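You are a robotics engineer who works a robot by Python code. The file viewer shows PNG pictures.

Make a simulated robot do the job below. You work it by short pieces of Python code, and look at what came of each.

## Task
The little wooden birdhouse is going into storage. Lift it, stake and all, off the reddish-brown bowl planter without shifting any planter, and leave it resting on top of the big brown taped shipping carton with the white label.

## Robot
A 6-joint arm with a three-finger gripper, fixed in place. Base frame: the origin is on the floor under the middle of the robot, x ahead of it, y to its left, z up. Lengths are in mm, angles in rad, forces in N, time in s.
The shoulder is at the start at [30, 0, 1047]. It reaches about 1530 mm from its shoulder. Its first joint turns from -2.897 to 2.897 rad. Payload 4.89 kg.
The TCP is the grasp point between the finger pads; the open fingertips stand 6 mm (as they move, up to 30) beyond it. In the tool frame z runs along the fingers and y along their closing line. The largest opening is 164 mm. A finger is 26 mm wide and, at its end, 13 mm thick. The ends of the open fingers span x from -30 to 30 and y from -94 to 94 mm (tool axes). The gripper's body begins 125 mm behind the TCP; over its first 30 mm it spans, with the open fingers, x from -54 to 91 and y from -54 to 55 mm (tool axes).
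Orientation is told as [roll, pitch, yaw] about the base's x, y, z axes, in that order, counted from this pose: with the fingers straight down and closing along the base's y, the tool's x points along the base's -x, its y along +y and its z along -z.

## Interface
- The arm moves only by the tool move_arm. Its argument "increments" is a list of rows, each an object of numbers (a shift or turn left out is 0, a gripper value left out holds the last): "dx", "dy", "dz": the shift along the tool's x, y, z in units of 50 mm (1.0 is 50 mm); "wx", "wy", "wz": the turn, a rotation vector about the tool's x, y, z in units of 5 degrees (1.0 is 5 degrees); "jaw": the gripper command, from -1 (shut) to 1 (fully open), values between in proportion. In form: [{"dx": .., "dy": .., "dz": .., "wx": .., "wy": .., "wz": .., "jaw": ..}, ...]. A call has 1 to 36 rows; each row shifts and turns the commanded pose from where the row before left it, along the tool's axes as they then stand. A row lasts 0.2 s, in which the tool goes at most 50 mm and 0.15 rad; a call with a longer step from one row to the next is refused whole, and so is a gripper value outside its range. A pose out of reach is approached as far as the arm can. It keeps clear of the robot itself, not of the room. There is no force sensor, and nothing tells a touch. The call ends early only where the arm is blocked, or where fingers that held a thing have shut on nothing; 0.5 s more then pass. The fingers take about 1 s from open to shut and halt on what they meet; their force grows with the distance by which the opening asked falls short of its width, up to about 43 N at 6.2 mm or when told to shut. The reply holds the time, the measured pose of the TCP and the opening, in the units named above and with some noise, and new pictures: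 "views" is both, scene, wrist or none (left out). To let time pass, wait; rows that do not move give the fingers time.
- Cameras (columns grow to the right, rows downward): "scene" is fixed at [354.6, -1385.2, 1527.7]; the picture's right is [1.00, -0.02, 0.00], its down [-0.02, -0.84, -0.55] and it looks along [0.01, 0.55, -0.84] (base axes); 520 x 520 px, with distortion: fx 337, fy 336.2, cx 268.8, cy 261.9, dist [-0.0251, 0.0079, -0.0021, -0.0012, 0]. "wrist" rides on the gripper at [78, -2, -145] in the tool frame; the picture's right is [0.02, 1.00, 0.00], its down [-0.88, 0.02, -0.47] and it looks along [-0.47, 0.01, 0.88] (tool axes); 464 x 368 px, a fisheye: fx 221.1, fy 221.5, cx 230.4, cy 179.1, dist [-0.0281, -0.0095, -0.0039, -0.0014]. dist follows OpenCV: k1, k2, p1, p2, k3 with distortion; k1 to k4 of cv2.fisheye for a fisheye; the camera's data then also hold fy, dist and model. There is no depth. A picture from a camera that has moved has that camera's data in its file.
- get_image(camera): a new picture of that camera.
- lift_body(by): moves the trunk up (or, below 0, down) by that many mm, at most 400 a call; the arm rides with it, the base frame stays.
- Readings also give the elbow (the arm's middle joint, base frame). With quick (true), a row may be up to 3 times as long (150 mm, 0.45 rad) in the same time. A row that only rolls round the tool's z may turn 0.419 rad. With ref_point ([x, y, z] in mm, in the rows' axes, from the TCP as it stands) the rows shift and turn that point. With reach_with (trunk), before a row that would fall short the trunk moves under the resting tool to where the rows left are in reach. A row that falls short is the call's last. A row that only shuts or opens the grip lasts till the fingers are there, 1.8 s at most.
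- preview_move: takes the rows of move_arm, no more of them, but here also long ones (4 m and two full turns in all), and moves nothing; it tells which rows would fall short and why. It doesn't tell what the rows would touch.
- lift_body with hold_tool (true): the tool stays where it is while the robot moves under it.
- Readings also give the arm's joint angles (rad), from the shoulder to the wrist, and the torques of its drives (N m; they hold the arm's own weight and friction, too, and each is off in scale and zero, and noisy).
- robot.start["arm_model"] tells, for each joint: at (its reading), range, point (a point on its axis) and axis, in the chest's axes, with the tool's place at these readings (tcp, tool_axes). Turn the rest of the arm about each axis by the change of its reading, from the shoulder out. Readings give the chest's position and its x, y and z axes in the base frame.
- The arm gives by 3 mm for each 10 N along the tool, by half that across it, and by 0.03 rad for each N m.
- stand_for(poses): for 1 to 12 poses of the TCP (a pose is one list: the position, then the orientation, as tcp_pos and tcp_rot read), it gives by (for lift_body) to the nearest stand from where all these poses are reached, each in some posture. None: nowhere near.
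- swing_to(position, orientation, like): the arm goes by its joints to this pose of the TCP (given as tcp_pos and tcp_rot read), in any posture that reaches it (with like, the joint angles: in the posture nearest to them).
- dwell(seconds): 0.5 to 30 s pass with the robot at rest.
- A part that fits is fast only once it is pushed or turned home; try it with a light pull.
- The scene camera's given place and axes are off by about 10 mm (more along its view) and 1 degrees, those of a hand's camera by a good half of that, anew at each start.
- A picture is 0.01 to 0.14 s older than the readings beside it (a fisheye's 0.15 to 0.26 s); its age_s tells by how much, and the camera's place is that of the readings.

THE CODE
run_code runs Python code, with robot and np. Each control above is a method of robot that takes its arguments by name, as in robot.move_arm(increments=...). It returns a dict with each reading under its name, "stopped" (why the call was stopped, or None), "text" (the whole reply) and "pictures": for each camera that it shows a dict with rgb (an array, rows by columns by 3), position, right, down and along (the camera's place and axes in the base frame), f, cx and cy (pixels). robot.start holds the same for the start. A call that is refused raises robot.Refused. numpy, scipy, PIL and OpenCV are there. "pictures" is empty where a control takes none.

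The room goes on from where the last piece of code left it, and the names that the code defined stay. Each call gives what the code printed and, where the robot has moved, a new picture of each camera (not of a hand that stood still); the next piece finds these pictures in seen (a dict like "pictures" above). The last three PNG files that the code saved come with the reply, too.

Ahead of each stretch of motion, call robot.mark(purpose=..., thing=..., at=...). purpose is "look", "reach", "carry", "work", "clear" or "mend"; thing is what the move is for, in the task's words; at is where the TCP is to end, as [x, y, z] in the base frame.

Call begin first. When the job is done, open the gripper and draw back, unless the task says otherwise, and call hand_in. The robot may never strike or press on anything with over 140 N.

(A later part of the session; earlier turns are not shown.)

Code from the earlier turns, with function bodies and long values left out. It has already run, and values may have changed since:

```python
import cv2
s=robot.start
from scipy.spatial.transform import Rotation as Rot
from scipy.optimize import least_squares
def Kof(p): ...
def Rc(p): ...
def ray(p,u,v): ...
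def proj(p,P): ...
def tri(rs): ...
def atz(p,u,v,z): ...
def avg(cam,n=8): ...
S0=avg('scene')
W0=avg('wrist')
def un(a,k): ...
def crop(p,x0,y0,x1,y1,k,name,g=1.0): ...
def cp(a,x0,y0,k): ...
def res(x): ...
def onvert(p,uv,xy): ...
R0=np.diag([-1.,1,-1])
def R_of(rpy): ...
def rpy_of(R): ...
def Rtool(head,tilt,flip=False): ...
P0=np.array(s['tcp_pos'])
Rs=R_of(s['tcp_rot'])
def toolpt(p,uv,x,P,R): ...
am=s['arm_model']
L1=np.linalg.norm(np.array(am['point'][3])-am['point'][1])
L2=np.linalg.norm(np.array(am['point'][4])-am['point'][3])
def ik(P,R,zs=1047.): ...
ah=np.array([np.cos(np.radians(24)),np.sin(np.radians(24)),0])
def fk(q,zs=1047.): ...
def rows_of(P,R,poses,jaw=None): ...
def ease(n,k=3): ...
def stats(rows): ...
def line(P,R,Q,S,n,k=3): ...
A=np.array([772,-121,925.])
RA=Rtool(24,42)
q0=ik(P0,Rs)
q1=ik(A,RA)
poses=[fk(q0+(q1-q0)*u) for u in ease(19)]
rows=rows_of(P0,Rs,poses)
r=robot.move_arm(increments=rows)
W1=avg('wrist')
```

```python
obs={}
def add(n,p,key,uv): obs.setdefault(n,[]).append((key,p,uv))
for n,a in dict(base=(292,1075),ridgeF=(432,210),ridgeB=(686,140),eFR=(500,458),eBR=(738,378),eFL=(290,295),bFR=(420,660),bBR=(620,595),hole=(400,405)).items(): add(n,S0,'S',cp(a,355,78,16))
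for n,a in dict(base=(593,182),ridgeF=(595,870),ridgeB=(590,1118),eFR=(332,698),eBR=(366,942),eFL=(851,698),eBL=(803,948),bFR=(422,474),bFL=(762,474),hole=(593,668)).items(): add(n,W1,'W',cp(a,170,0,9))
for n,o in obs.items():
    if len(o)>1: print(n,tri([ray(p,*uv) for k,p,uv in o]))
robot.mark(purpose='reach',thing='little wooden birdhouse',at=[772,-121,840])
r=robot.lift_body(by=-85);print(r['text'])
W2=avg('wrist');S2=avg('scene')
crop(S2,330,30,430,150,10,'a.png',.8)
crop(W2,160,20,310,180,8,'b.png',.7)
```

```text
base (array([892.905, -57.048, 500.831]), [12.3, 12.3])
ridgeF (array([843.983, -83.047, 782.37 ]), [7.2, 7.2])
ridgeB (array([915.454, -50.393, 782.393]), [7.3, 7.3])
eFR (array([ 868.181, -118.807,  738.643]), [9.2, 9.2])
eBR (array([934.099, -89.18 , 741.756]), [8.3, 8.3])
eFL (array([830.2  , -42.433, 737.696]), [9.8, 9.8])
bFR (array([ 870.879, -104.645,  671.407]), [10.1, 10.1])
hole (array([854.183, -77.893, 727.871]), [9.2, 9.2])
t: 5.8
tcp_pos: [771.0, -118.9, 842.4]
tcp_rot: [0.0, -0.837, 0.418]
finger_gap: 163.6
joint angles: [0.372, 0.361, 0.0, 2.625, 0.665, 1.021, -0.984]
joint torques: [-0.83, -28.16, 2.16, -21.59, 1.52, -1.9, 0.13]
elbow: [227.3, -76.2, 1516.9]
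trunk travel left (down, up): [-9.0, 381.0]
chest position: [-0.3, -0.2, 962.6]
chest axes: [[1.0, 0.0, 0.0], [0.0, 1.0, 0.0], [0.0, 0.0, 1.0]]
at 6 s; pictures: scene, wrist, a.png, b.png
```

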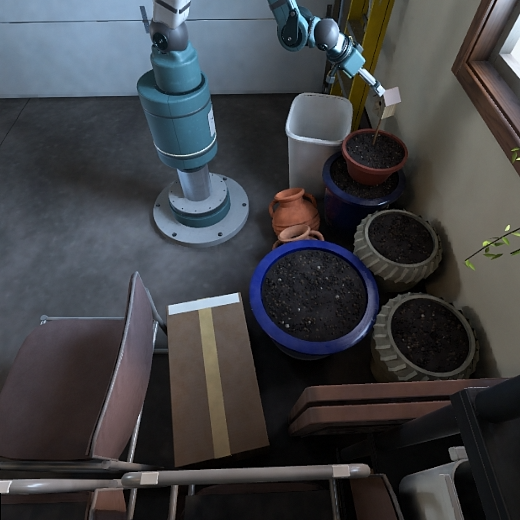

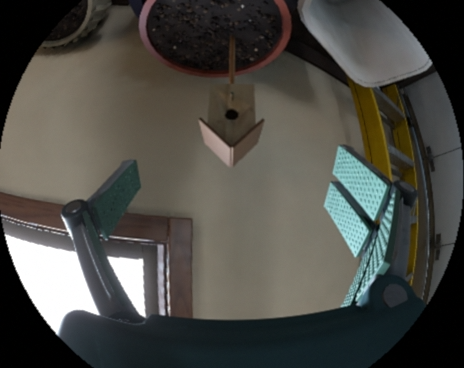

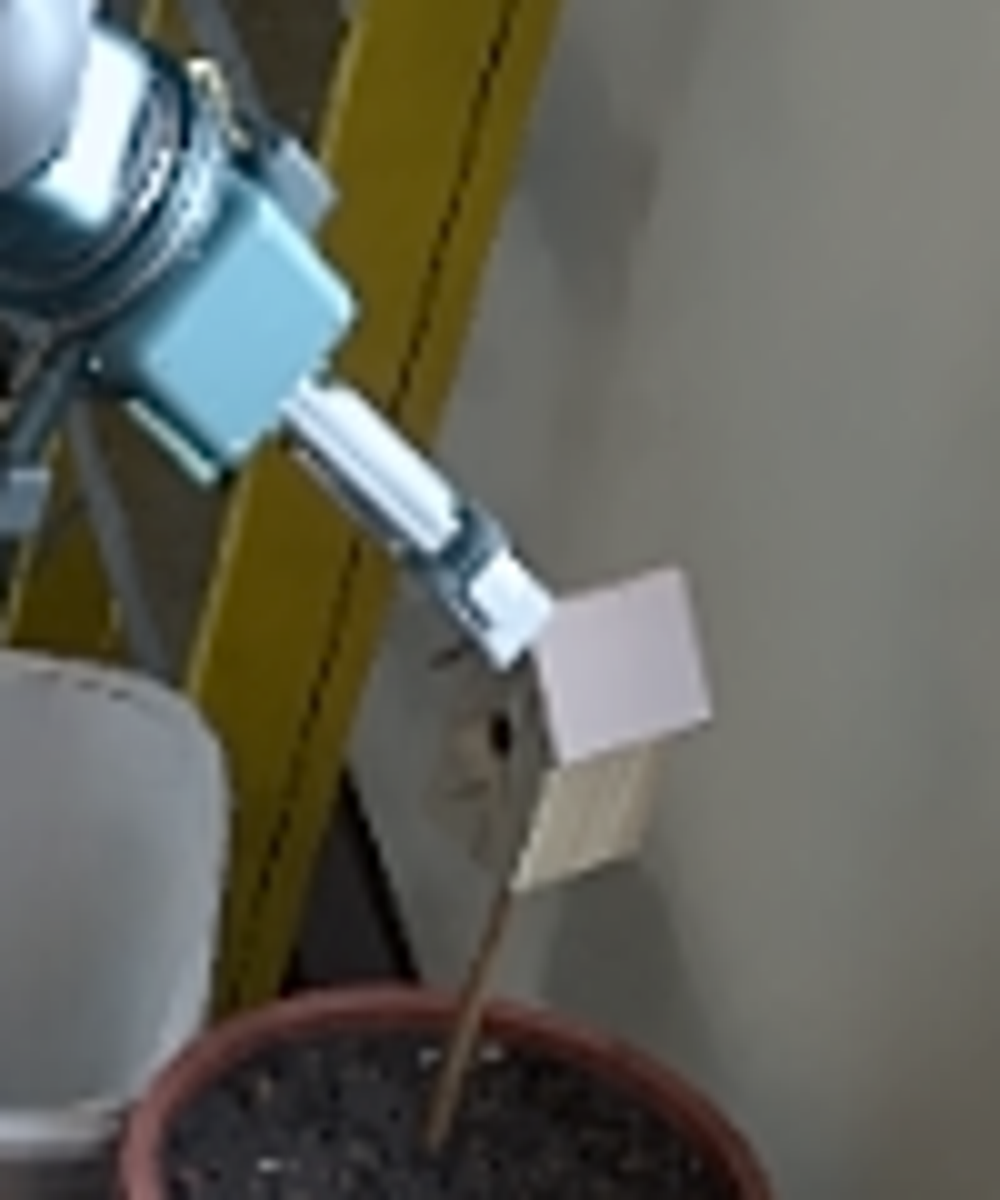

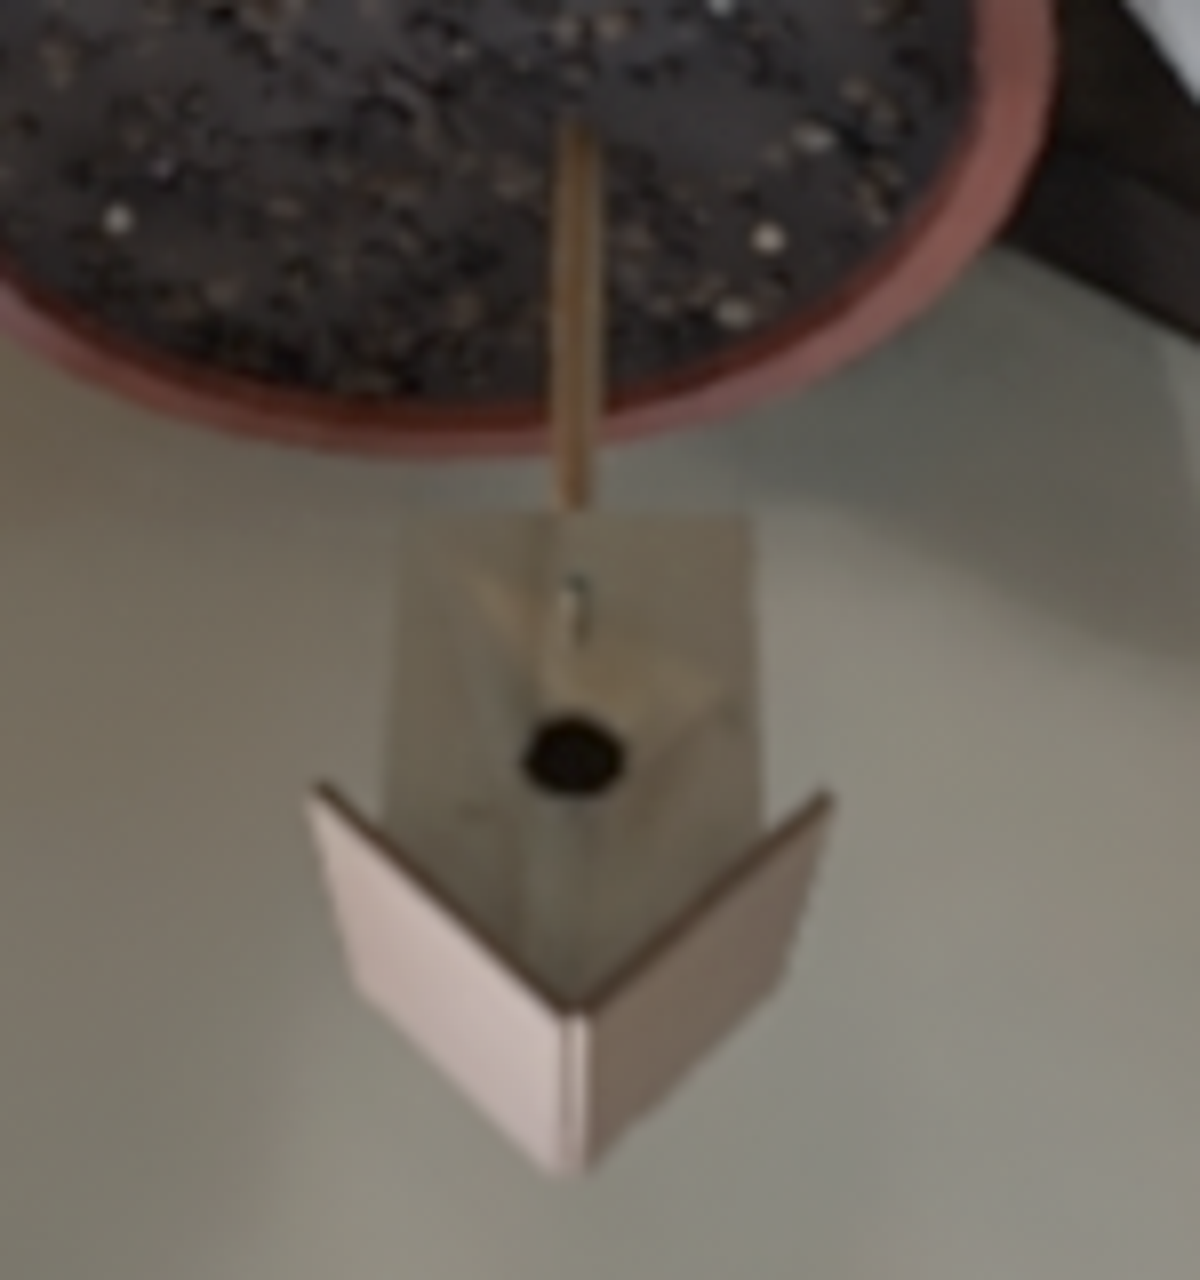

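```python
for n,a in dict(base=(578,130),ridgeF=(573,1015),ridgeB=(569,1178),eFR=(303,798),eBR=(355,985),eFL=(836,803),eBL=(786,985),bFR=(398,514),bFL=(753,516),hole=(574,757)).items(): add(n,W2,'W',cp(a,160,20,8))
for n,a,b,c in [('p1',(783,295),(768,237),(285,920)),('p2',(750,378),(733,313),(385,915)),('p3',(733,57),(720,3),(28,1095))]:
    add(n,W1,'W',cp(a,170,0,9));add(n,W2,'W',cp(b,160,20,8));add(n,S0,'S',cp(c,355,78,16))
for n,a,b in [('c_NE',(601,731),(484,283)),('c_SE',(674,1111),(108,420)),('c_SW',(438,1167),(72,222)),
 ('tapeS_E',(579,1136),(86,335)),('tapeS_W',(537,1146),(79,302)),('label SE',(600,755),(436,284)),('label SW',(422,787),(393,13)),('peb3',(718,815),(366,460)),('urn',(736,582),(866,495)),('bolt',(550,585),(961,180)),('bolt2',(436,586),(967,18))]:
    add(n,S0,'S',un(a,2.5));add(n,W0,'W',un(b,3))
# wrist camera in tool frame
Wt=dict(W0);Wt['position']=np.array([78.,-2,-145])
for k in('right','down','along'):Wt[k]=Rs.T@W0[k]
def toolpose(p):
    R=Rc(p)@np.linalg.inv(Rc(Wt));R=Rot.from_matrix(R).as_matrix();return p['position']-R@Wt['position'],R
P2,R2=toolpose(W2);print(P2,rpy_of(R2))
fixed=[('W',Wt,un(a,3),np.array(X,float)) for a,X in [((1018,437),(30,82,6)),((998,522),(4,82,6)),((993,548),(-4,82,6)),((972,617),(-30,82,6)),((410,483),(13,-82,6)),((424,562),(-13,-82,6))]]
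fixed+=[('S',S2,cp((532,640),330,30,10),P2+R2@np.array([0,-90,6.]))]
def corr(p,x):
    q=dict(p);R=Rc(p);q['position']=p['position']+R@x[:3];R=R@Rot.from_rotvec(np.radians(x[3:6])).as_matrix()
    q['right'],q['down'],q['along']=R.T;return q
def bundle():
    names=[n for n in obs if len(obs[n])>1]
    x0=np.r_[np.zeros(12),np.concatenate([tri([ray(p,*uv) for k,p,uv in obs[n]])[0] for n in names])]
    def f(x):
        c={'S':x[:6],'W':x[6:12]};e=[x[:6]/[7,7,12,.7,.7,.7],x[6:12]/[4,4,6,.4,.4,.4]]
        for i,n in enumerate(names):
            for k,p,uv in obs[n]: e.append((proj(corr(p,c[k]),x[12+3*i:15+3*i])[0]-uv)/.6)
        for k,p,uv,X in fixed: e.append((proj(corr(p,c[k]),X)[0]-uv)/1.2)
        return np.concatenate(e)
    r=least_squares(f,x0,loss='soft_l1');print(r.x[:12],np.sqrt(np.mean(r.fun**2)),r.fun[-14:])
    return r.x[:6],r.x[6:12],{n:r.x[12+3*i:15+3*i] for i,n in enumerate(names)}
cS,cW,X=bundle()
for n in X: print(n,X[n])
E=(X['eFR']+X['eBR']+X['eFL']+X['eBL'])/4
ax=(X['eBR']+X['eBL']-X['eFR']-X['eFL'])/2;ay=(X['eFL']+X['eBL']-X['eFR']-X['eBR'])/2
print(E,ax,ay,np.linalg.norm(ax),np.linalg.norm(ay),np.degrees(np.arctan2(ax[1],ax[0])),np.degrees(np.arctan2(-ay[0],ay[1])),(X['ridgeF']+X['ridgeB'])/2)
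```

```text
[ 772.913 -120.415  841.591] [-0.002 -0.835  0.418]
[ -0.481   5.729 -75.497  -1.289   0.604  -0.319   0.825   2.583  -4.862
   0.291  -1.551  -1.586] 1.463123794801853 [-0.053  0.167  0.03   0.699 -0.354  0.412 -0.373  2.025  0.284 -4.29
 -0.032 -3.259 -4.662 -1.06 ]
base [917.258 -75.228 487.132]
ridgeF [873.06  -82.445 771.362]
ridgeB [949.789 -48.989 773.112]
eFR [ 896.332 -126.501  729.805]
eBR [967.611 -94.24  732.3  ]
eFL [857.426 -40.822 726.044]
bFR [ 897.765 -114.821  659.613]
hole [882.712 -80.817 715.866]
eBL [935.343  -5.82  724.791]
bFL [873.82  -48.764 651.633]
p1 [924.36  -13.423 496.029]
p2 [959.852  -5.32  492.394]
p3 [870.536 -55.818 464.963]
c_NE [ 266.497 -793.578  322.098]
c_SE [  370.921 -1364.865   350.819]
c_SW [   74.686 -1421.435   355.381]
tapeS_E [  248.507 -1390.563   351.627]
tapeS_W [  197.108 -1400.702   355.037]
label SE [ 264.513 -840.266  327.016]
label SW [ -21.733 -892.375  329.606]
peb3 [ 448.864 -945.65   317.364]
urn [ 524.967 -386.6    183.86 ]
bolt [ 114.67  -247.859   -0.883]
bolt2 [-153.259 -239.987   -9.079]
[914.178 -66.846 728.235] [74.598 33.631  0.621] [-35.588  87.049  -5.635] 81.83103733720648 94.21159999015457 24.267598222359545 22.23573895703864 [911.425 -65.717 772.237]
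at 6 s; pictures: none, as the robot has not moved
```

```python
for n,o in obs.items():
    w=[ray(p,*uv) for k,p,uv in o if k=='W']
    print(n,tri([ray(p,*uv) for k,p,uv in o]), tri(w) if len(w)>1 else '')
for k,p,uv,Xx in fixed: print(k,proj(p,Xx)[0]-uv)
print(W1['position'],W2['position'],W1['along'],W2['along'],W1['right'],W2['right'])
for i in range(6):
    r=robot.get_image(camera='wrist');print(r.get('tcp_pos'),r.get('tcp_rot'),r['pictures']['wrist']['position'])
crop(S0,140,160,260,260,10,'a.png',.8)
```

```text
base (array([892.07 , -62.754, 507.236]), [14.6, 11.0, 6.0]) (array([941.344, -42.113, 445.962]), [3.7, 3.7])
ridgeF (array([843.054, -85.664, 783.418]), [6.8, 7.8, 2.2]) (array([871.148, -72.496, 770.051]), [2.4, 2.4])
ridgeB (array([914.231, -53.269, 783.664]), [7.0, 7.9, 2.2]) (array([945.012, -38.344, 772.998]), [2.9, 2.9])
eFR (array([ 866.705, -122.148,  741.619]), [9.8, 9.1, 2.8]) (array([ 895.04 , -113.968,  727.094]), [3.2, 3.2])
eBR (array([932.791, -91.781, 743.629]), [8.4, 8.4, 2.0]) (array([966.064, -80.705, 729.491]), [2.8, 2.8])
eFL (array([828.408, -47.325, 742.092]), [10.9, 9.2, 3.1]) (array([855.486, -29.434, 726.064]), [2.1, 2.1])
bFR (array([ 869.524, -108.687,  675.608]), [11.3, 9.5, 3.7]) (array([901.787, -98.427, 651.909]), [3.3, 3.3])
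bBR (array([  235.335, -1658.896,  1708.448]), [0.0]) 
hole (array([852.763, -81.553, 731.143]), [10.0, 8.9, 2.7]) (array([882.414, -67.912, 713.424]), [2.5, 2.5])
eBL (array([934.672,   8.236, 723.669]), [2.0, 2.0]) (array([934.672,   8.236, 723.669]), [2.0, 2.0])
bFL (array([873.743, -33.23 , 648.779]), [1.9, 1.9]) (array([873.743, -33.23 , 648.779]), [1.9, 1.9])
p1 (array([897.493,  -5.396, 518.562]), [11.4, 5.2, 13.8]) (array([961.516,  33.921, 438.267]), [3.0, 3.0])
p2 (array([930.453,   2.41 , 515.835]), [12.2, 5.3, 14.7]) (array([999.591,  42.58 , 438.115]), [3.5, 3.5])
p3 (array([833.393, -49.846, 498.358]), [18.7, 13.1, 30.6]) (array([894.57 , -18.65 , 415.521]), [3.1, 3.1])
c_NE (array([ 260.169, -759.47 ,  354.336]), [3.2, 3.2]) 
c_SE (array([  356.024, -1296.037,   356.285]), [2.7, 2.7]) 
c_SW (array([   77.236, -1349.279,   353.247]), [3.2, 3.2]) 
tapeS_E (array([  240.546, -1320.115,   354.786]), [1.7, 1.7]) 
tapeS_W (array([  192.551, -1329.561,   356.076]), [0.6, 0.6]) 
label SE (array([ 258.573, -802.844,  356.599]), [2.0, 2.0]) 
label SW (array([ -10.1  , -849.719,  353.076]), [1.6, 1.6]) 
peb3 (array([ 431.336, -902.112,  343.435]), [3.0, 3.0]) 
urn (array([ 501.542, -384.137,  247.041]), [1.0, 1.0]) 
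bolt (array([ 120.591, -238.993,   63.581]), [7.5, 7.5]) 
bolt2 (array([-140.532, -214.092,   30.113]), [7.3, 7.3]) 
W [-3.142 -1.276]
W [-2.743  0.006]
W [-3.115 -0.173]
W [-2.854  2.187]
W [-7.903 -0.959]
W [-7.209  0.786]
S [ 2.75  -1.376]
[ 627.1 -186.6  964.4] [ 627.5 -186.8  881.1] [ 0.883  0.401 -0.246] [ 0.883  0.403 -0.242] [-0.417  0.909 -0.018] [-0.419  0.908 -0.017]
None None [ 627.5 -186.8  881.1]
None None [ 627.5 -186.8  881.1]
None None [ 627.5 -186.8  881.1]
None None [ 627.5 -186.8  881.1]
None None [ 627.5 -186.8  881.1]
None None [ 627.5 -186.8  881.1]
at 6 s; pictures: a.png
```

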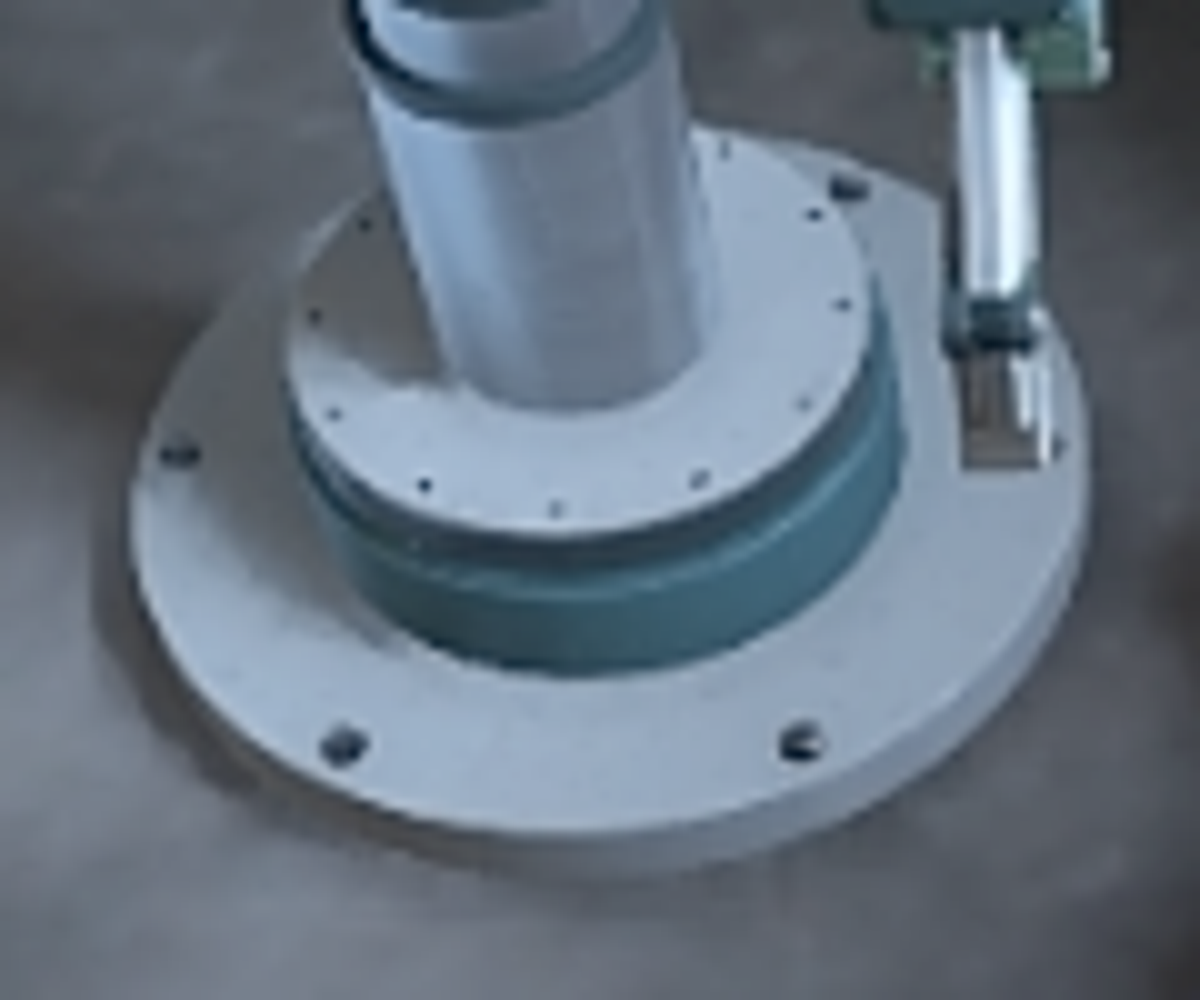

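```python
W2b=avg('wrist')
g=lambda p:cv2.cvtColor(p['rgb'][10:180,150:310],cv2.COLOR_RGB2GRAY).astype(np.float32)
print(cv2.phaseCorrelate(g(W2),g(W2b)))
obs.pop('p3',None)
fixed=fixed[:7]+[('S',S0,cp((1002,466),140,160,10),P0+Rs@np.array([0,-94,0.]))]
bolts=[cp(a,140,160,10) for a in [(180,453),(345,745),(802,741),(848,188)]];bang=np.radians([180,240,300,60])
ring=[cp(a,140,160,10) for a in [(365,221),(315,317),(335,413),(425,486),(557,510),(700,480),(803,402),(843,304),(814,214),(724,150)]];rang=np.radians(np.arange(10)*30+150)
sig={id(W0):(1,.2),id(W1):(4,.6),id(W2):(1.2,.25)}
def bundle():
    names=[n for n in obs if len(obs[n])>1];ids=list(sig);m=12+6*len(ids)
    x0=np.r_[np.zeros(m),np.concatenate([tri([ray(p,*uv) for k,p,uv in obs[n]])[0] for n in names]),[260,40,150,170]]
    def f(x):
        c={'S':x[:6],'W':x[6:12]};e=[x[:6]/[7,7,12,.7,.7,.7],x[6:12]/[4,4,6,.4,.4,.4]]
        v={}
        for j,i in enumerate(ids): v[i]=x[12+6*j:18+6*j];e.append(v[i]/np.repeat(sig[i],3))
        for i,n in enumerate(names):
            for k,p,uv in obs[n]: e.append((proj(corr(p,c[k]+v.get(id(p),0)),x[m+3*i:m+3+3*i])[0]-uv)/.7)
        s_=corr(S0,c['S'])
        e.append(((proj(s_,np.c_[x[-4]*np.cos(bang),x[-4]*np.sin(bang),x[-3]+0*bang])-bolts)/.6).ravel())
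        e.append(((proj(s_,np.c_[x[-2]*np.cos(rang),x[-2]*np.sin(rang),x[-1]+0*rang])-ring)/.6).ravel())
        for k,p,uv,X in fixed: e.append((proj(corr(p,c[k]),X)[0]-uv)/1.5)
        return np.concatenate(e)
    r=least_squares(f,x0);print(r.x[:m].reshape(-1,6),r.x[-4:],np.sqrt(np.mean(r.fun**2)),r.fun[-44:])
    return r.x[:6],r.x[6:12],{n:r.x[m+3*i:m+3+3*i] for i,n in enumerate(names)}
def report():
    global E,ax,ay
    for n in X: print(n,X[n])
    E=(X['eFR']+X['eBR']+X['eFL']+X['eBL'])/4
    ax=(X['eBR']+X['eBL']-X['eFR']-X['eFL'])/2;ay=(X['eFL']+X['eBL']-X['eFR']-X['eBR'])/2
    print(E,ax,ay,np.linalg.norm(ax),np.linalg.norm(ay),np.degrees(np.arctan2(ax[1],ax[0])),np.degrees(np.arctan2(-ay[0],ay[1])),(X['ridgeF']+X['ridgeB'])/2)
cS,cW,X=bundle();report()
```

```text
((0.014116117586453925, -0.002508456379104018), 0.9892862362331815)
[[-7.052  5.132 -8.171  0.079  0.65   0.105]
 [-5.367 -0.008 -4.894 -0.101  0.126 -0.102]
 [ 0.328  0.573 -0.067 -0.197  0.109 -0.069]
 [-1.858 -0.367 -3.458  0.683 -0.238 -0.173]
 [ 0.394 -0.274 -0.096  0.098  0.112  0.037]] [255.765  40.05  149.401 152.765] 0.44172281601941515 [-0.171  0.522  0.888  0.318  1.328 -0.54  -0.934 -0.63   0.139  0.195
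 -0.062 -0.196 -0.201 -0.116 -0.477 -0.288 -0.09  -0.118 -0.491 -0.14
 -0.121  0.296  0.153  0.41   0.091  0.077  0.26   0.108 -0.405 -0.131
 -0.14   0.013 -0.384 -0.298 -0.199  0.759 -0.096 -0.785  0.003  0.091
 -0.489 -0.424 -0.334 -0.855]
base [895.376 -70.638 506.791]
ridgeF [853.042 -87.615 778.566]
ridgeB [926.516 -53.569 779.252]
eFR [ 874.759 -127.142  738.492]
eBR [943.351 -95.107 739.575]
eFL [836.308 -48.546 738.221]
bFR [ 875.577 -114.501  672.876]
hole [860.655 -84.867 727.261]
eBL [908.295 -14.359 737.041]
bFL [845.14  -57.224 674.864]
p1 [901.779 -11.703 516.035]
p2 [936.628  -2.529 511.586]
c_NE [ 265.261 -764.034  353.893]
c_SE [  360.843 -1302.694   356.518]
c_SW [   79.832 -1354.661   358.092]
tapeS_E [  244.701 -1326.186   355.533]
tapeS_W [  195.917 -1335.561   358.297]
label SE [ 263.226 -807.74   356.525]
label SW [  -5.276 -854.1    356.124]
peb3 [ 436.636 -908.05   342.307]
urn [ 513.399 -378.677  232.956]
bolt [ 126.856 -235.672   55.131]
bolt2 [-127.632 -226.139   46.726]
[890.678 -71.288 738.332] [70.29  33.111 -0.049] [-36.753  79.672  -1.403] 77.69784324420425 87.75221612622305 25.223159972751546 24.764163712634225 [889.779 -70.592 778.909]
at 6 s; pictures: none, as the robot has not moved
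```

```python
ah=np.array([np.cos(np.radians(25)),np.sin(np.radians(25)),0]);al=np.array([-ah[1],ah[0],0])
Rg=Rtool(25,40);G=E-12*ah+[0,0,-3];ZS=961.
print(G,ik(G,Rg,ZS))
Pc=A-[0,0,85];Rcur=RA
def run(poses,jaw=None):
    global Pc,Rcur
    rows=rows_of(Pc,Rcur,poses,jaw);print(stats(rows))
    t=robot.preview_move(increments=rows)['text']
    assert 'every row is in reach' in t,t
    r=robot.move_arm(increments=rows);print(r['text'],r['stopped']);Pc,Rcur=poses[-1];return r
robot.mark(purpose='reach',thing='little wooden birdhouse',at=[float(v) for v in G])
r=run(line(Pc,Rcur,G-40*Rg[:,2],Rg,7),jaw=0.55);print(Pc,rpy_of(Rcur))
```

```text
[879.803 -76.36  735.332] [ 0.262  0.651  0.     2.753  0.654  0.944 -0.917]
(np.float64(26.546582184913138), np.float64(0.008869625504423329))
t: 7.6
tcp_pos: [851.7, -87.7, 761.5]
tcp_rot: [0.003, -0.871, 0.432]
finger_gap: 126.6
joint angles: [0.291, 0.586, 0.0, 2.74, 0.667, 0.962, -0.939]
joint torques: [0.06, -36.9, 2.31, -18.74, 1.53, -1.87, 0.09]
elbow: [346.2, -96.8, 1455.0]
joints allow a turn about the tool's z of: [3.84, -1.92]
trunk travel left (down, up): [-9.0, 381.0]
chest position: [-0.2, -0.1, 962.6]
chest axes: [[1.0, 0.0, -0.0001], [0.0, 1.0, -0.0001], [0.0001, 0.0001, 1.0]] None
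[852.032 -89.31  761.044] [ 0.    -0.873  0.436]
at 8 s; pictures: scene, wrist
```

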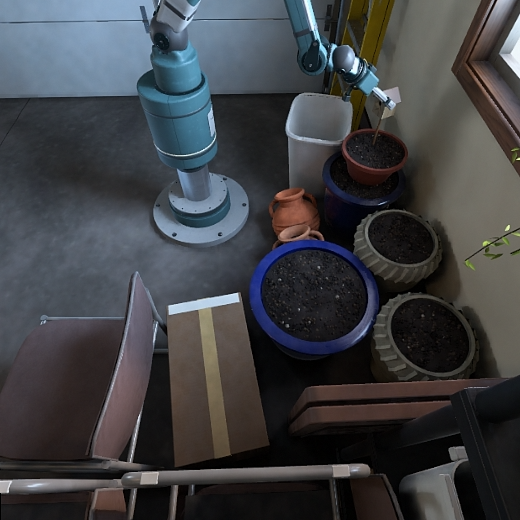

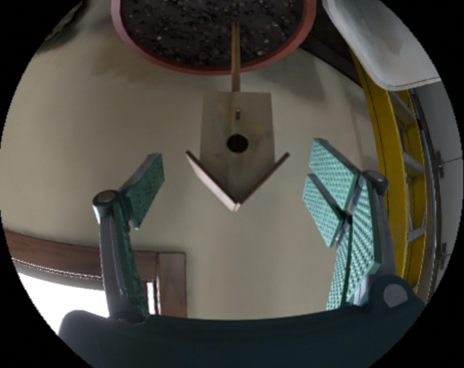

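```python
W3=avg('wrist');S3=avg('scene')
crop(S3,330,50,430,160,10,'a.png',.8)
crop(W3,110,20,360,260,5,'b.png',.7)
for n in ['ridgeF','ridgeB','eFR','eFL','eBR','eBL','bFR','bFL','hole','base']:
    print(n,(proj(corr(W3,cW),X[n])[0]-[110,20]+.5)*5-.5)
print(toolpose(W3)[0],rpy_of(toolpose(W3)[1]))
```

```text
ridgeF [642.804 916.395]
ridgeB [624.729 954.852]
eFR [369.609 666.57 ]
eFL [900.857 673.608]
eBR [432.254 775.997]
eBL [811.745 774.895]
bFR [465.668 354.86 ]
bFL [807.656 363.104]
hole [638.863 616.546]
base [628.141   4.572]
[852.632 -89.22  760.451] [ 0.001 -0.871  0.429]
at 8 s; pictures: a.png, b.png
```

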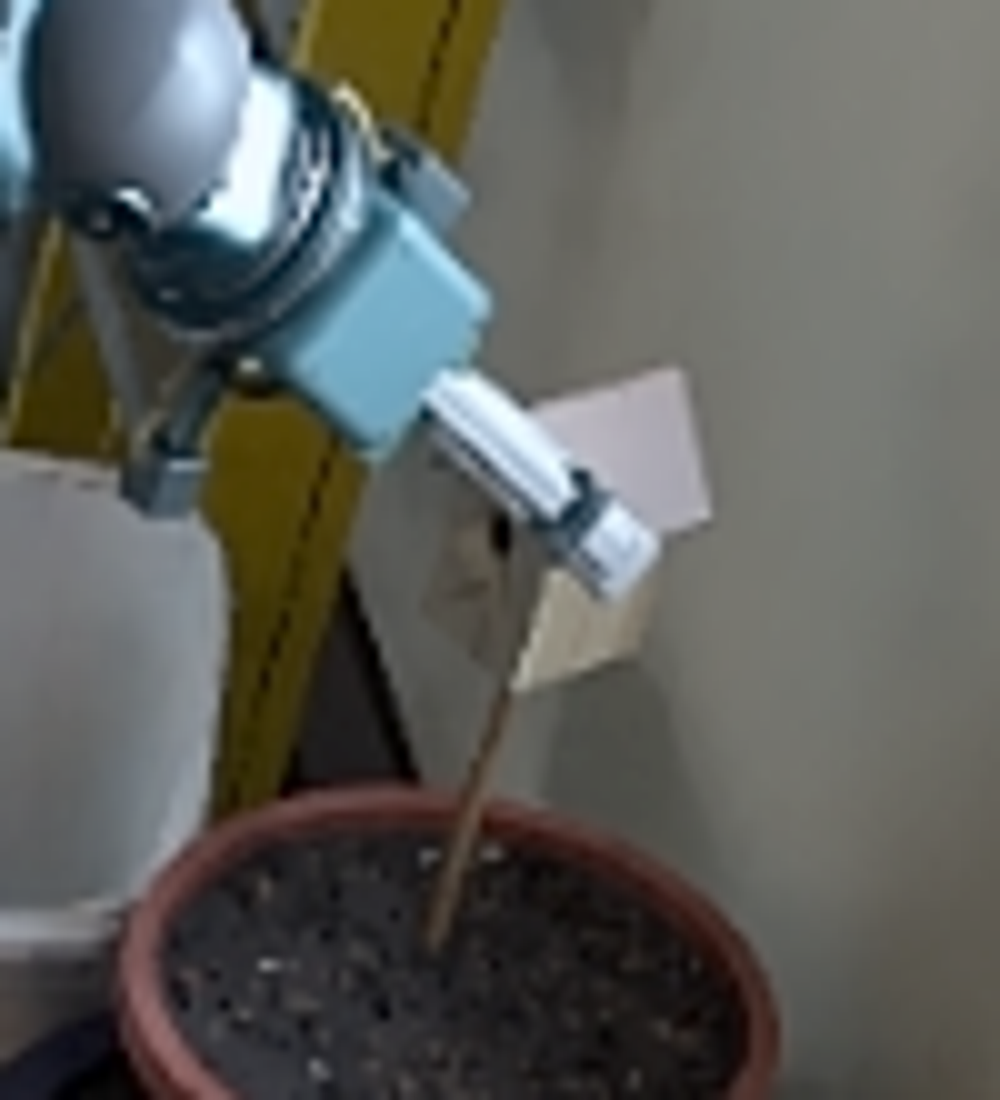

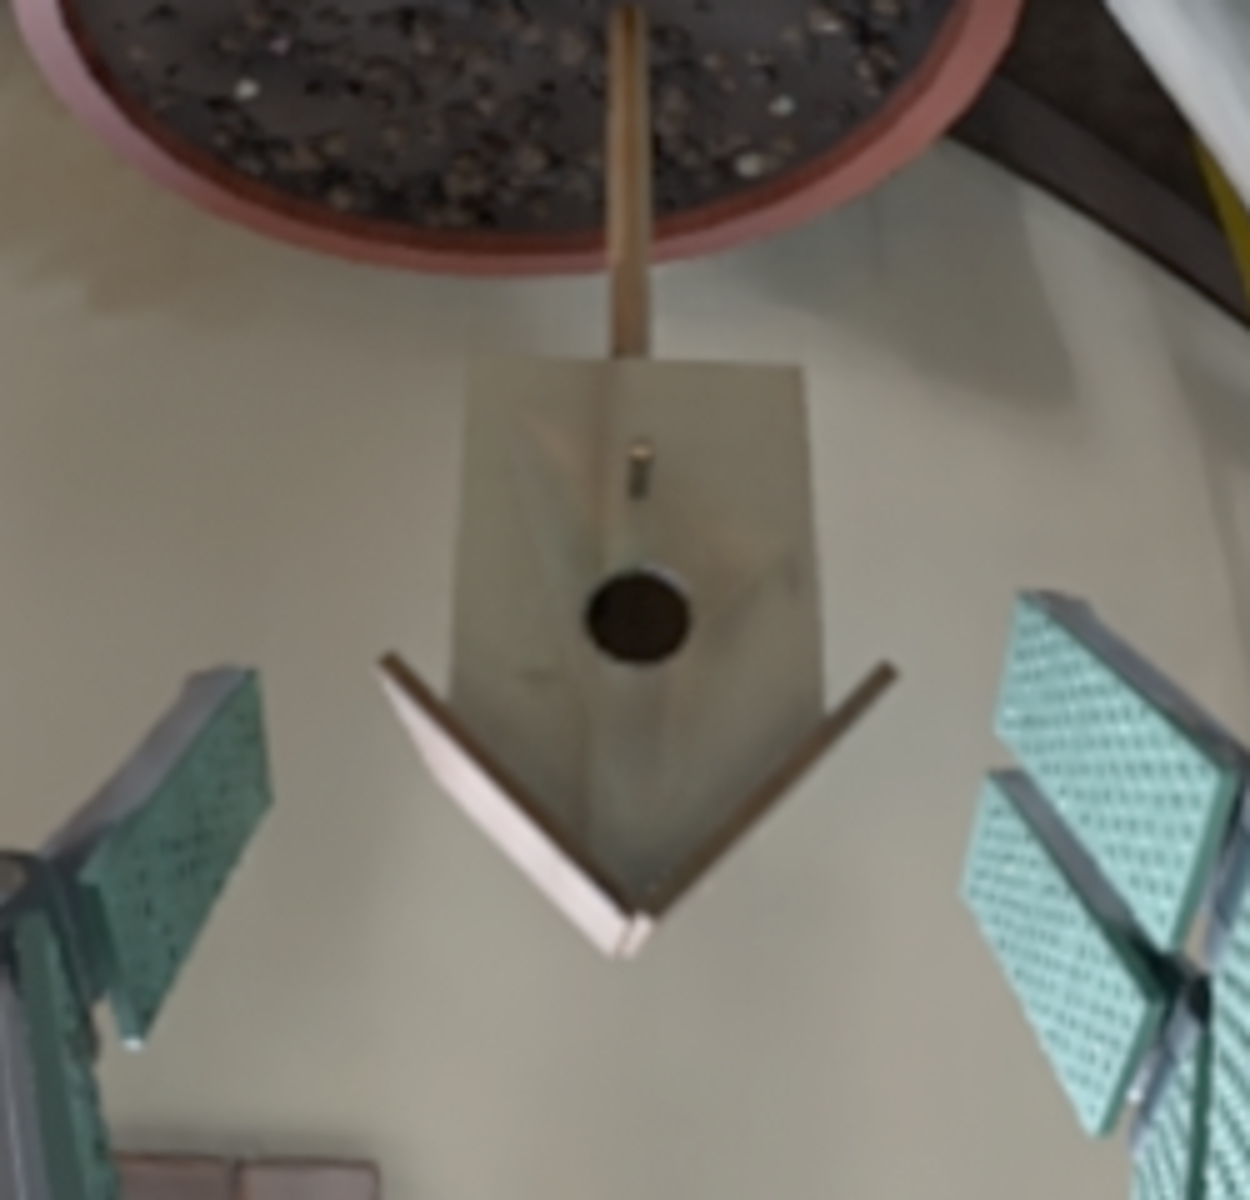

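```python
for n,a in dict(base=(628,6),ridgeF=(641,917),ridgeB=(621,957),eFR=(375,664),eBR=(437,779),eFL=(901,673),bFR=(468,355),bFL=(803,365),hole=(638,616),p1=(782,104),p2=(750,164)).items(): add(n,W3,'W',cp(a,110,20,5))
sig[id(W3)]=(1.2,.25)
cS,cW,X=bundle();report()
Wc=corr(Wt,cW)
for n,a,x in [('L',(257,669),13),('L',(273,803),-13),('L',(143,1040),-13),('R',(1019,595),30),('R',(993,733),4),('R',(988,774),-4),('R',(960,893),-30),('R',(1092,1137),-30)]:
    print(n,toolpt(Wc,cp(a,110,20,5),x,np.zeros(3),np.eye(3)))
for n in ['eFR','eBR','eFL','eBL']: print(n,Rg.T@(X[n]-G))
```

```text
[[-7.028  5.32  -9.979  0.054  0.661  0.12 ]
 [-5.341 -0.008 -4.931 -0.098  0.122 -0.084]
 [ 0.32   0.569 -0.057 -0.198  0.104 -0.071]
 [-1.722 -0.218 -2.805  0.648 -0.256 -0.154]
 [ 0.487 -0.319  0.042  0.049  0.111  0.049]
 [-0.026  0.035 -0.252  0.059  0.02   0.002]] [256.04   39.047 149.563 151.923] 0.431308113154631 [-0.173  0.533  0.912  0.332  1.339 -0.544 -0.967 -0.656  0.122  0.198
 -0.07  -0.186 -0.199 -0.102 -0.47  -0.274 -0.082 -0.108 -0.488 -0.136
 -0.126  0.292  0.138  0.401  0.07   0.064  0.235  0.094 -0.432 -0.143
 -0.159 -0.001 -0.402 -0.311 -0.209  0.745 -0.096 -0.755  0.009  0.115
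 -0.664 -0.431 -0.363 -0.928]
base [896.631 -69.845 505.292]
ridgeF [854.094 -87.189 778.401]
ridgeB [927.391 -53.549 779.414]
eFR [ 877.124 -125.947  737.011]
eBR [944.346 -94.117 739.516]
eFL [837.651 -47.309 737.396]
bFR [ 877.536 -113.5    671.185]
hole [862.539 -83.912 726.161]
eBL [909.767 -13.368 736.592]
bFL [848.243 -55.517 672.444]
p1 [903.729 -10.524 514.703]
p2 [938.455  -1.3   510.411]
c_NE [ 265.301 -764.424  352.677]
c_SE [  360.901 -1304.176   355.41 ]
c_SW [   79.286 -1356.162   357.002]
tapeS_E [  244.509 -1327.68    354.428]
tapeS_W [  195.62  -1337.058   357.201]
label SE [ 263.247 -808.217  355.338]
label SW [  -5.829 -854.579  354.959]
peb3 [ 436.98  -908.78   341.126]
urn [ 514.16  -378.256  231.238]
bolt [ 126.653 -234.402   52.195]
bolt2 [-128.532 -224.879   43.974]
[892.222 -70.185 737.629] [69.669 32.886  0.851] [-37.026  79.694  -1.27 ] 77.04564293303336 87.88405085365945 25.268513869514432 24.919516260799757 [890.742 -70.369 778.907]
L [ 13.    -63.845  18.951]
L [-13.    -63.95   19.424]
L [-13.    -65.721 -46.152]
R [30.    63.571 18.155]
R [ 4.    63.618 19.339]
R [-4.    64.097 19.157]
R [-30.     63.917  20.175]
R [-30.     67.152 -45.981]
eFR [ 13.745 -43.809 -18.993]
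eBR [-35.982 -43.371  36.373]
eFL [ 15.083  44.143 -21.186]
eBL [-35.533  44.427  40.388]
at 8 s; pictures: none, as the robot has not moved
```

```python
G=E-12*ah+[0,0,-2.5]
robot.mark(purpose='reach',thing='little wooden birdhouse',at=[float(v) for v in G])
poses=line(Pc,Rcur,G,Rg,4,2)
rows=rows_of(Pc,Rcur,poses)+[{'jaw':-1.0}]
r=robot.move_arm(increments=rows);print(r['text'],r['stopped']);Pc,Rcur=poses[-1]
```

```text
t: 10.0
tcp_pos: [881.4, -75.2, 735.9]
tcp_rot: [0.002, -0.871, 0.439]
finger_gap: 88.0
joint angles: [0.26, 0.651, 0.0, 2.751, 0.653, 0.946, -0.916]
joint torques: [-0.23, -38.4, 2.26, -18.96, 1.47, -1.91, 0.08]
elbow: [376.1, -93.5, 1434.4]
joints allow a turn about the tool's z of: [3.84, -2.094]
trunk travel left (down, up): [-9.0, 381.0]
chest position: [-0.3, -0.2, 962.5]
chest axes: [[1.0, 0.0, 0.0], [0.0, 1.0, 0.0], [0.0, 0.0, 1.0]] None
at 10 s; pictures: scene, wrist
```

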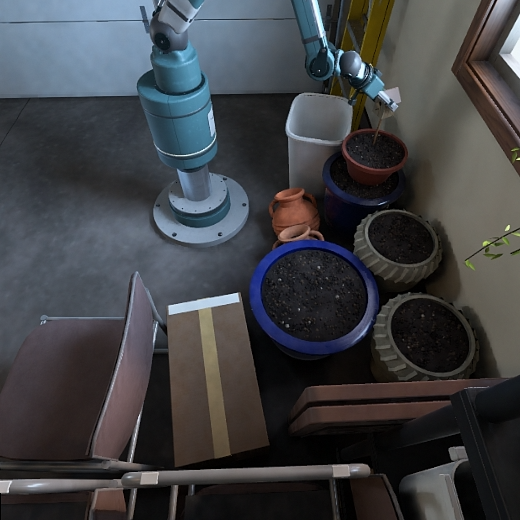

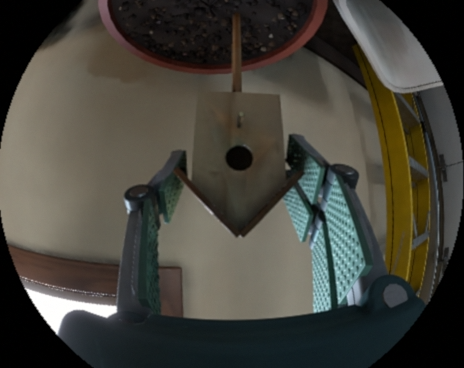

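```python
W4=avg('wrist');S4=avg('scene')
crop(S4,330,50,430,160,10,'a.png',.8)
crop(W4,110,0,360,260,5,'b.png',.7)
for n in ['ridgeF','eFR','eFL','bFR','bFL','hole','base']:
    print(n,(proj(corr(W4,cW),X[n])[0]-[110,0]+.5)*5-.5)
```

```text
ridgeF [ 648.568 1183.747]
eFR [313.15 853.63]
eFL [971.615 867.469]
bFR [435.769 458.977]
bFL [848.716 472.627]
hole [645.287 790.962]
base [631.857  65.431]
at 10 s; pictures: a.png, b.png
```

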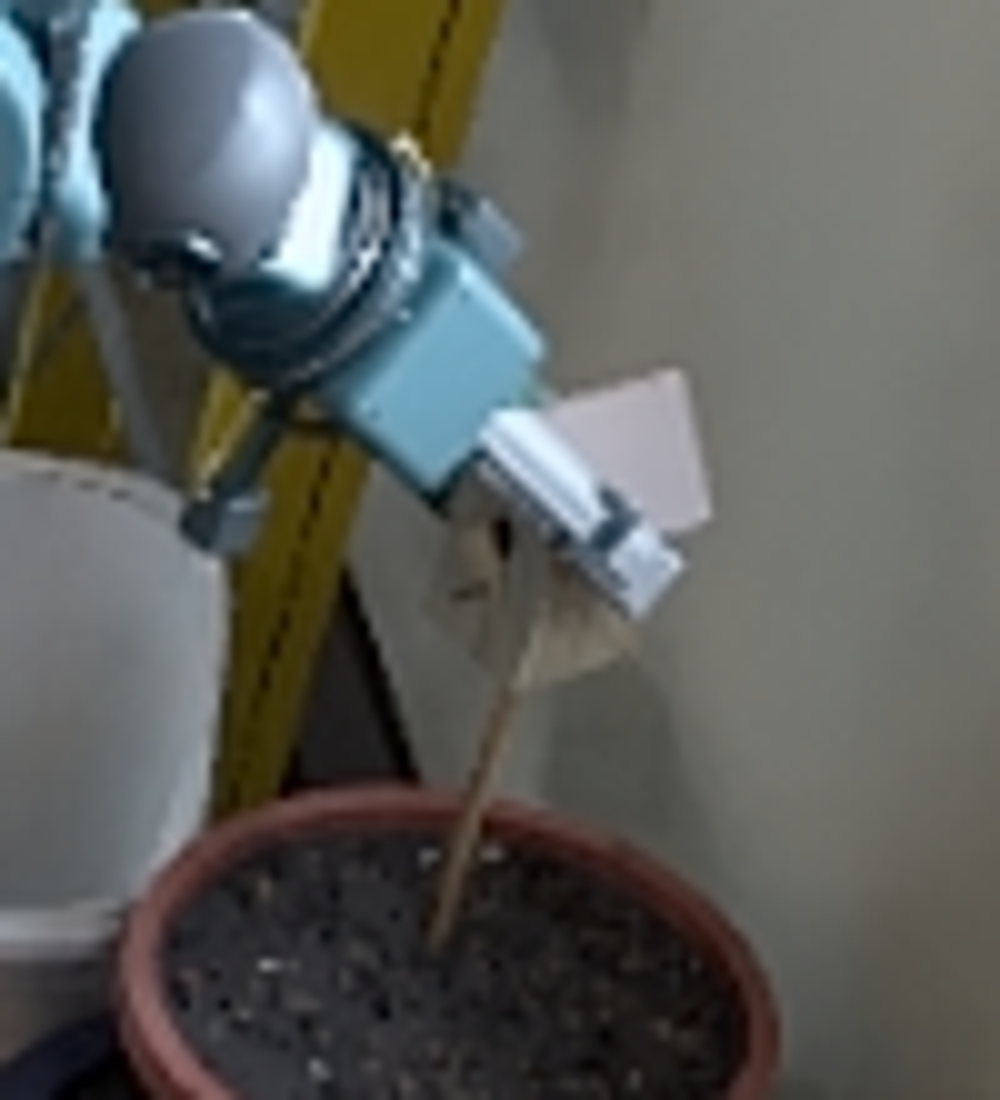

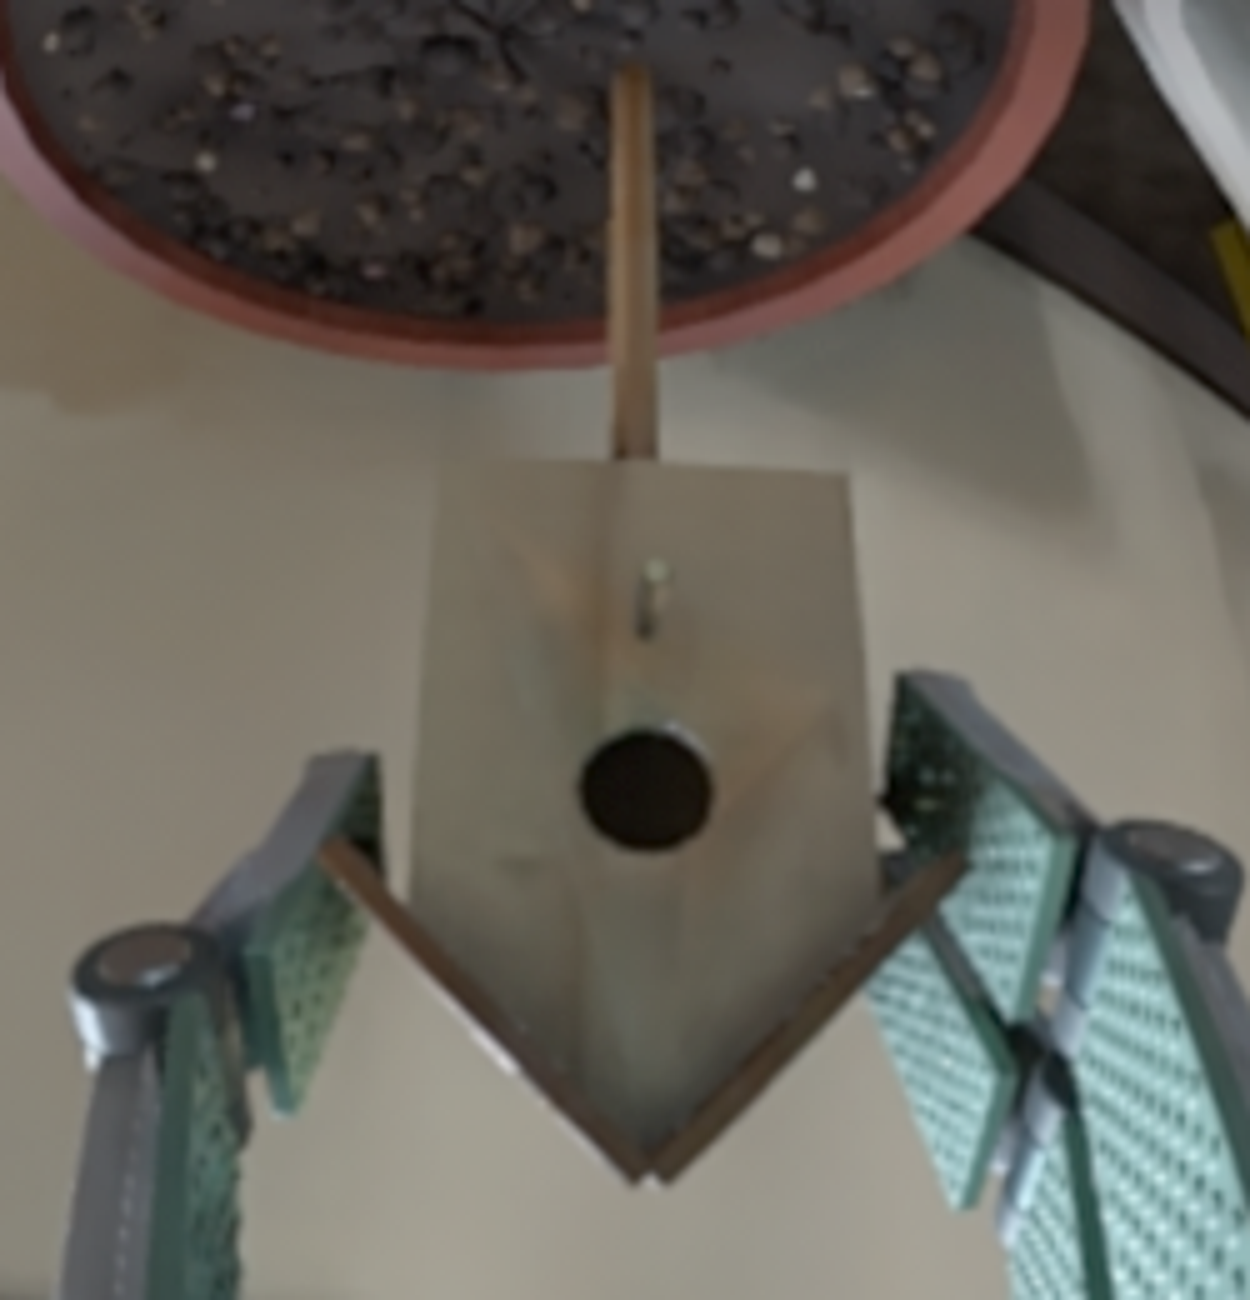

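```python
robot.mark(purpose='carry',thing='little wooden birdhouse',at=[float(v) for v in G+[0,0,160]])
r=run(line(Pc,Rcur,G+[0,0,35],Rg,6))
W5=avg('wrist',4);S5=avg('scene',4)
crop(S5,320,50,430,200,8,'a.png',.8)
crop(S4,320,50,430,200,8,'c.png',.8)
crop(W5,110,0,360,260,5,'b.png',.7)
```

```text
(np.float64(9.26470588235293), np.float64(1.9793551799373853e-18))
t: 11.6
tcp_pos: [881.2, -74.6, 771.6]
tcp_rot: [0.002, -0.869, 0.438]
finger_gap: 88.0
joint angles: [0.258, 0.586, 0.0, 2.688, 0.649, 0.946, -0.915]
joint torques: [-0.47, -37.31, 2.14, -20.86, 1.54, -2.21, 0.1]
elbow: [347.9, -84.2, 1456.5]
joints allow a turn about the tool's z of: [3.84, -2.094]
trunk travel left (down, up): [-9.0, 381.0]
chest position: [-0.3, -0.2, 962.5]
chest axes: [[1.0, 0.0, 0.0], [0.0, 1.0, 0.0], [0.0, 0.0, 1.0]] None
at 12 s; pictures: scene, wrist, a.png, c.png, b.png
```

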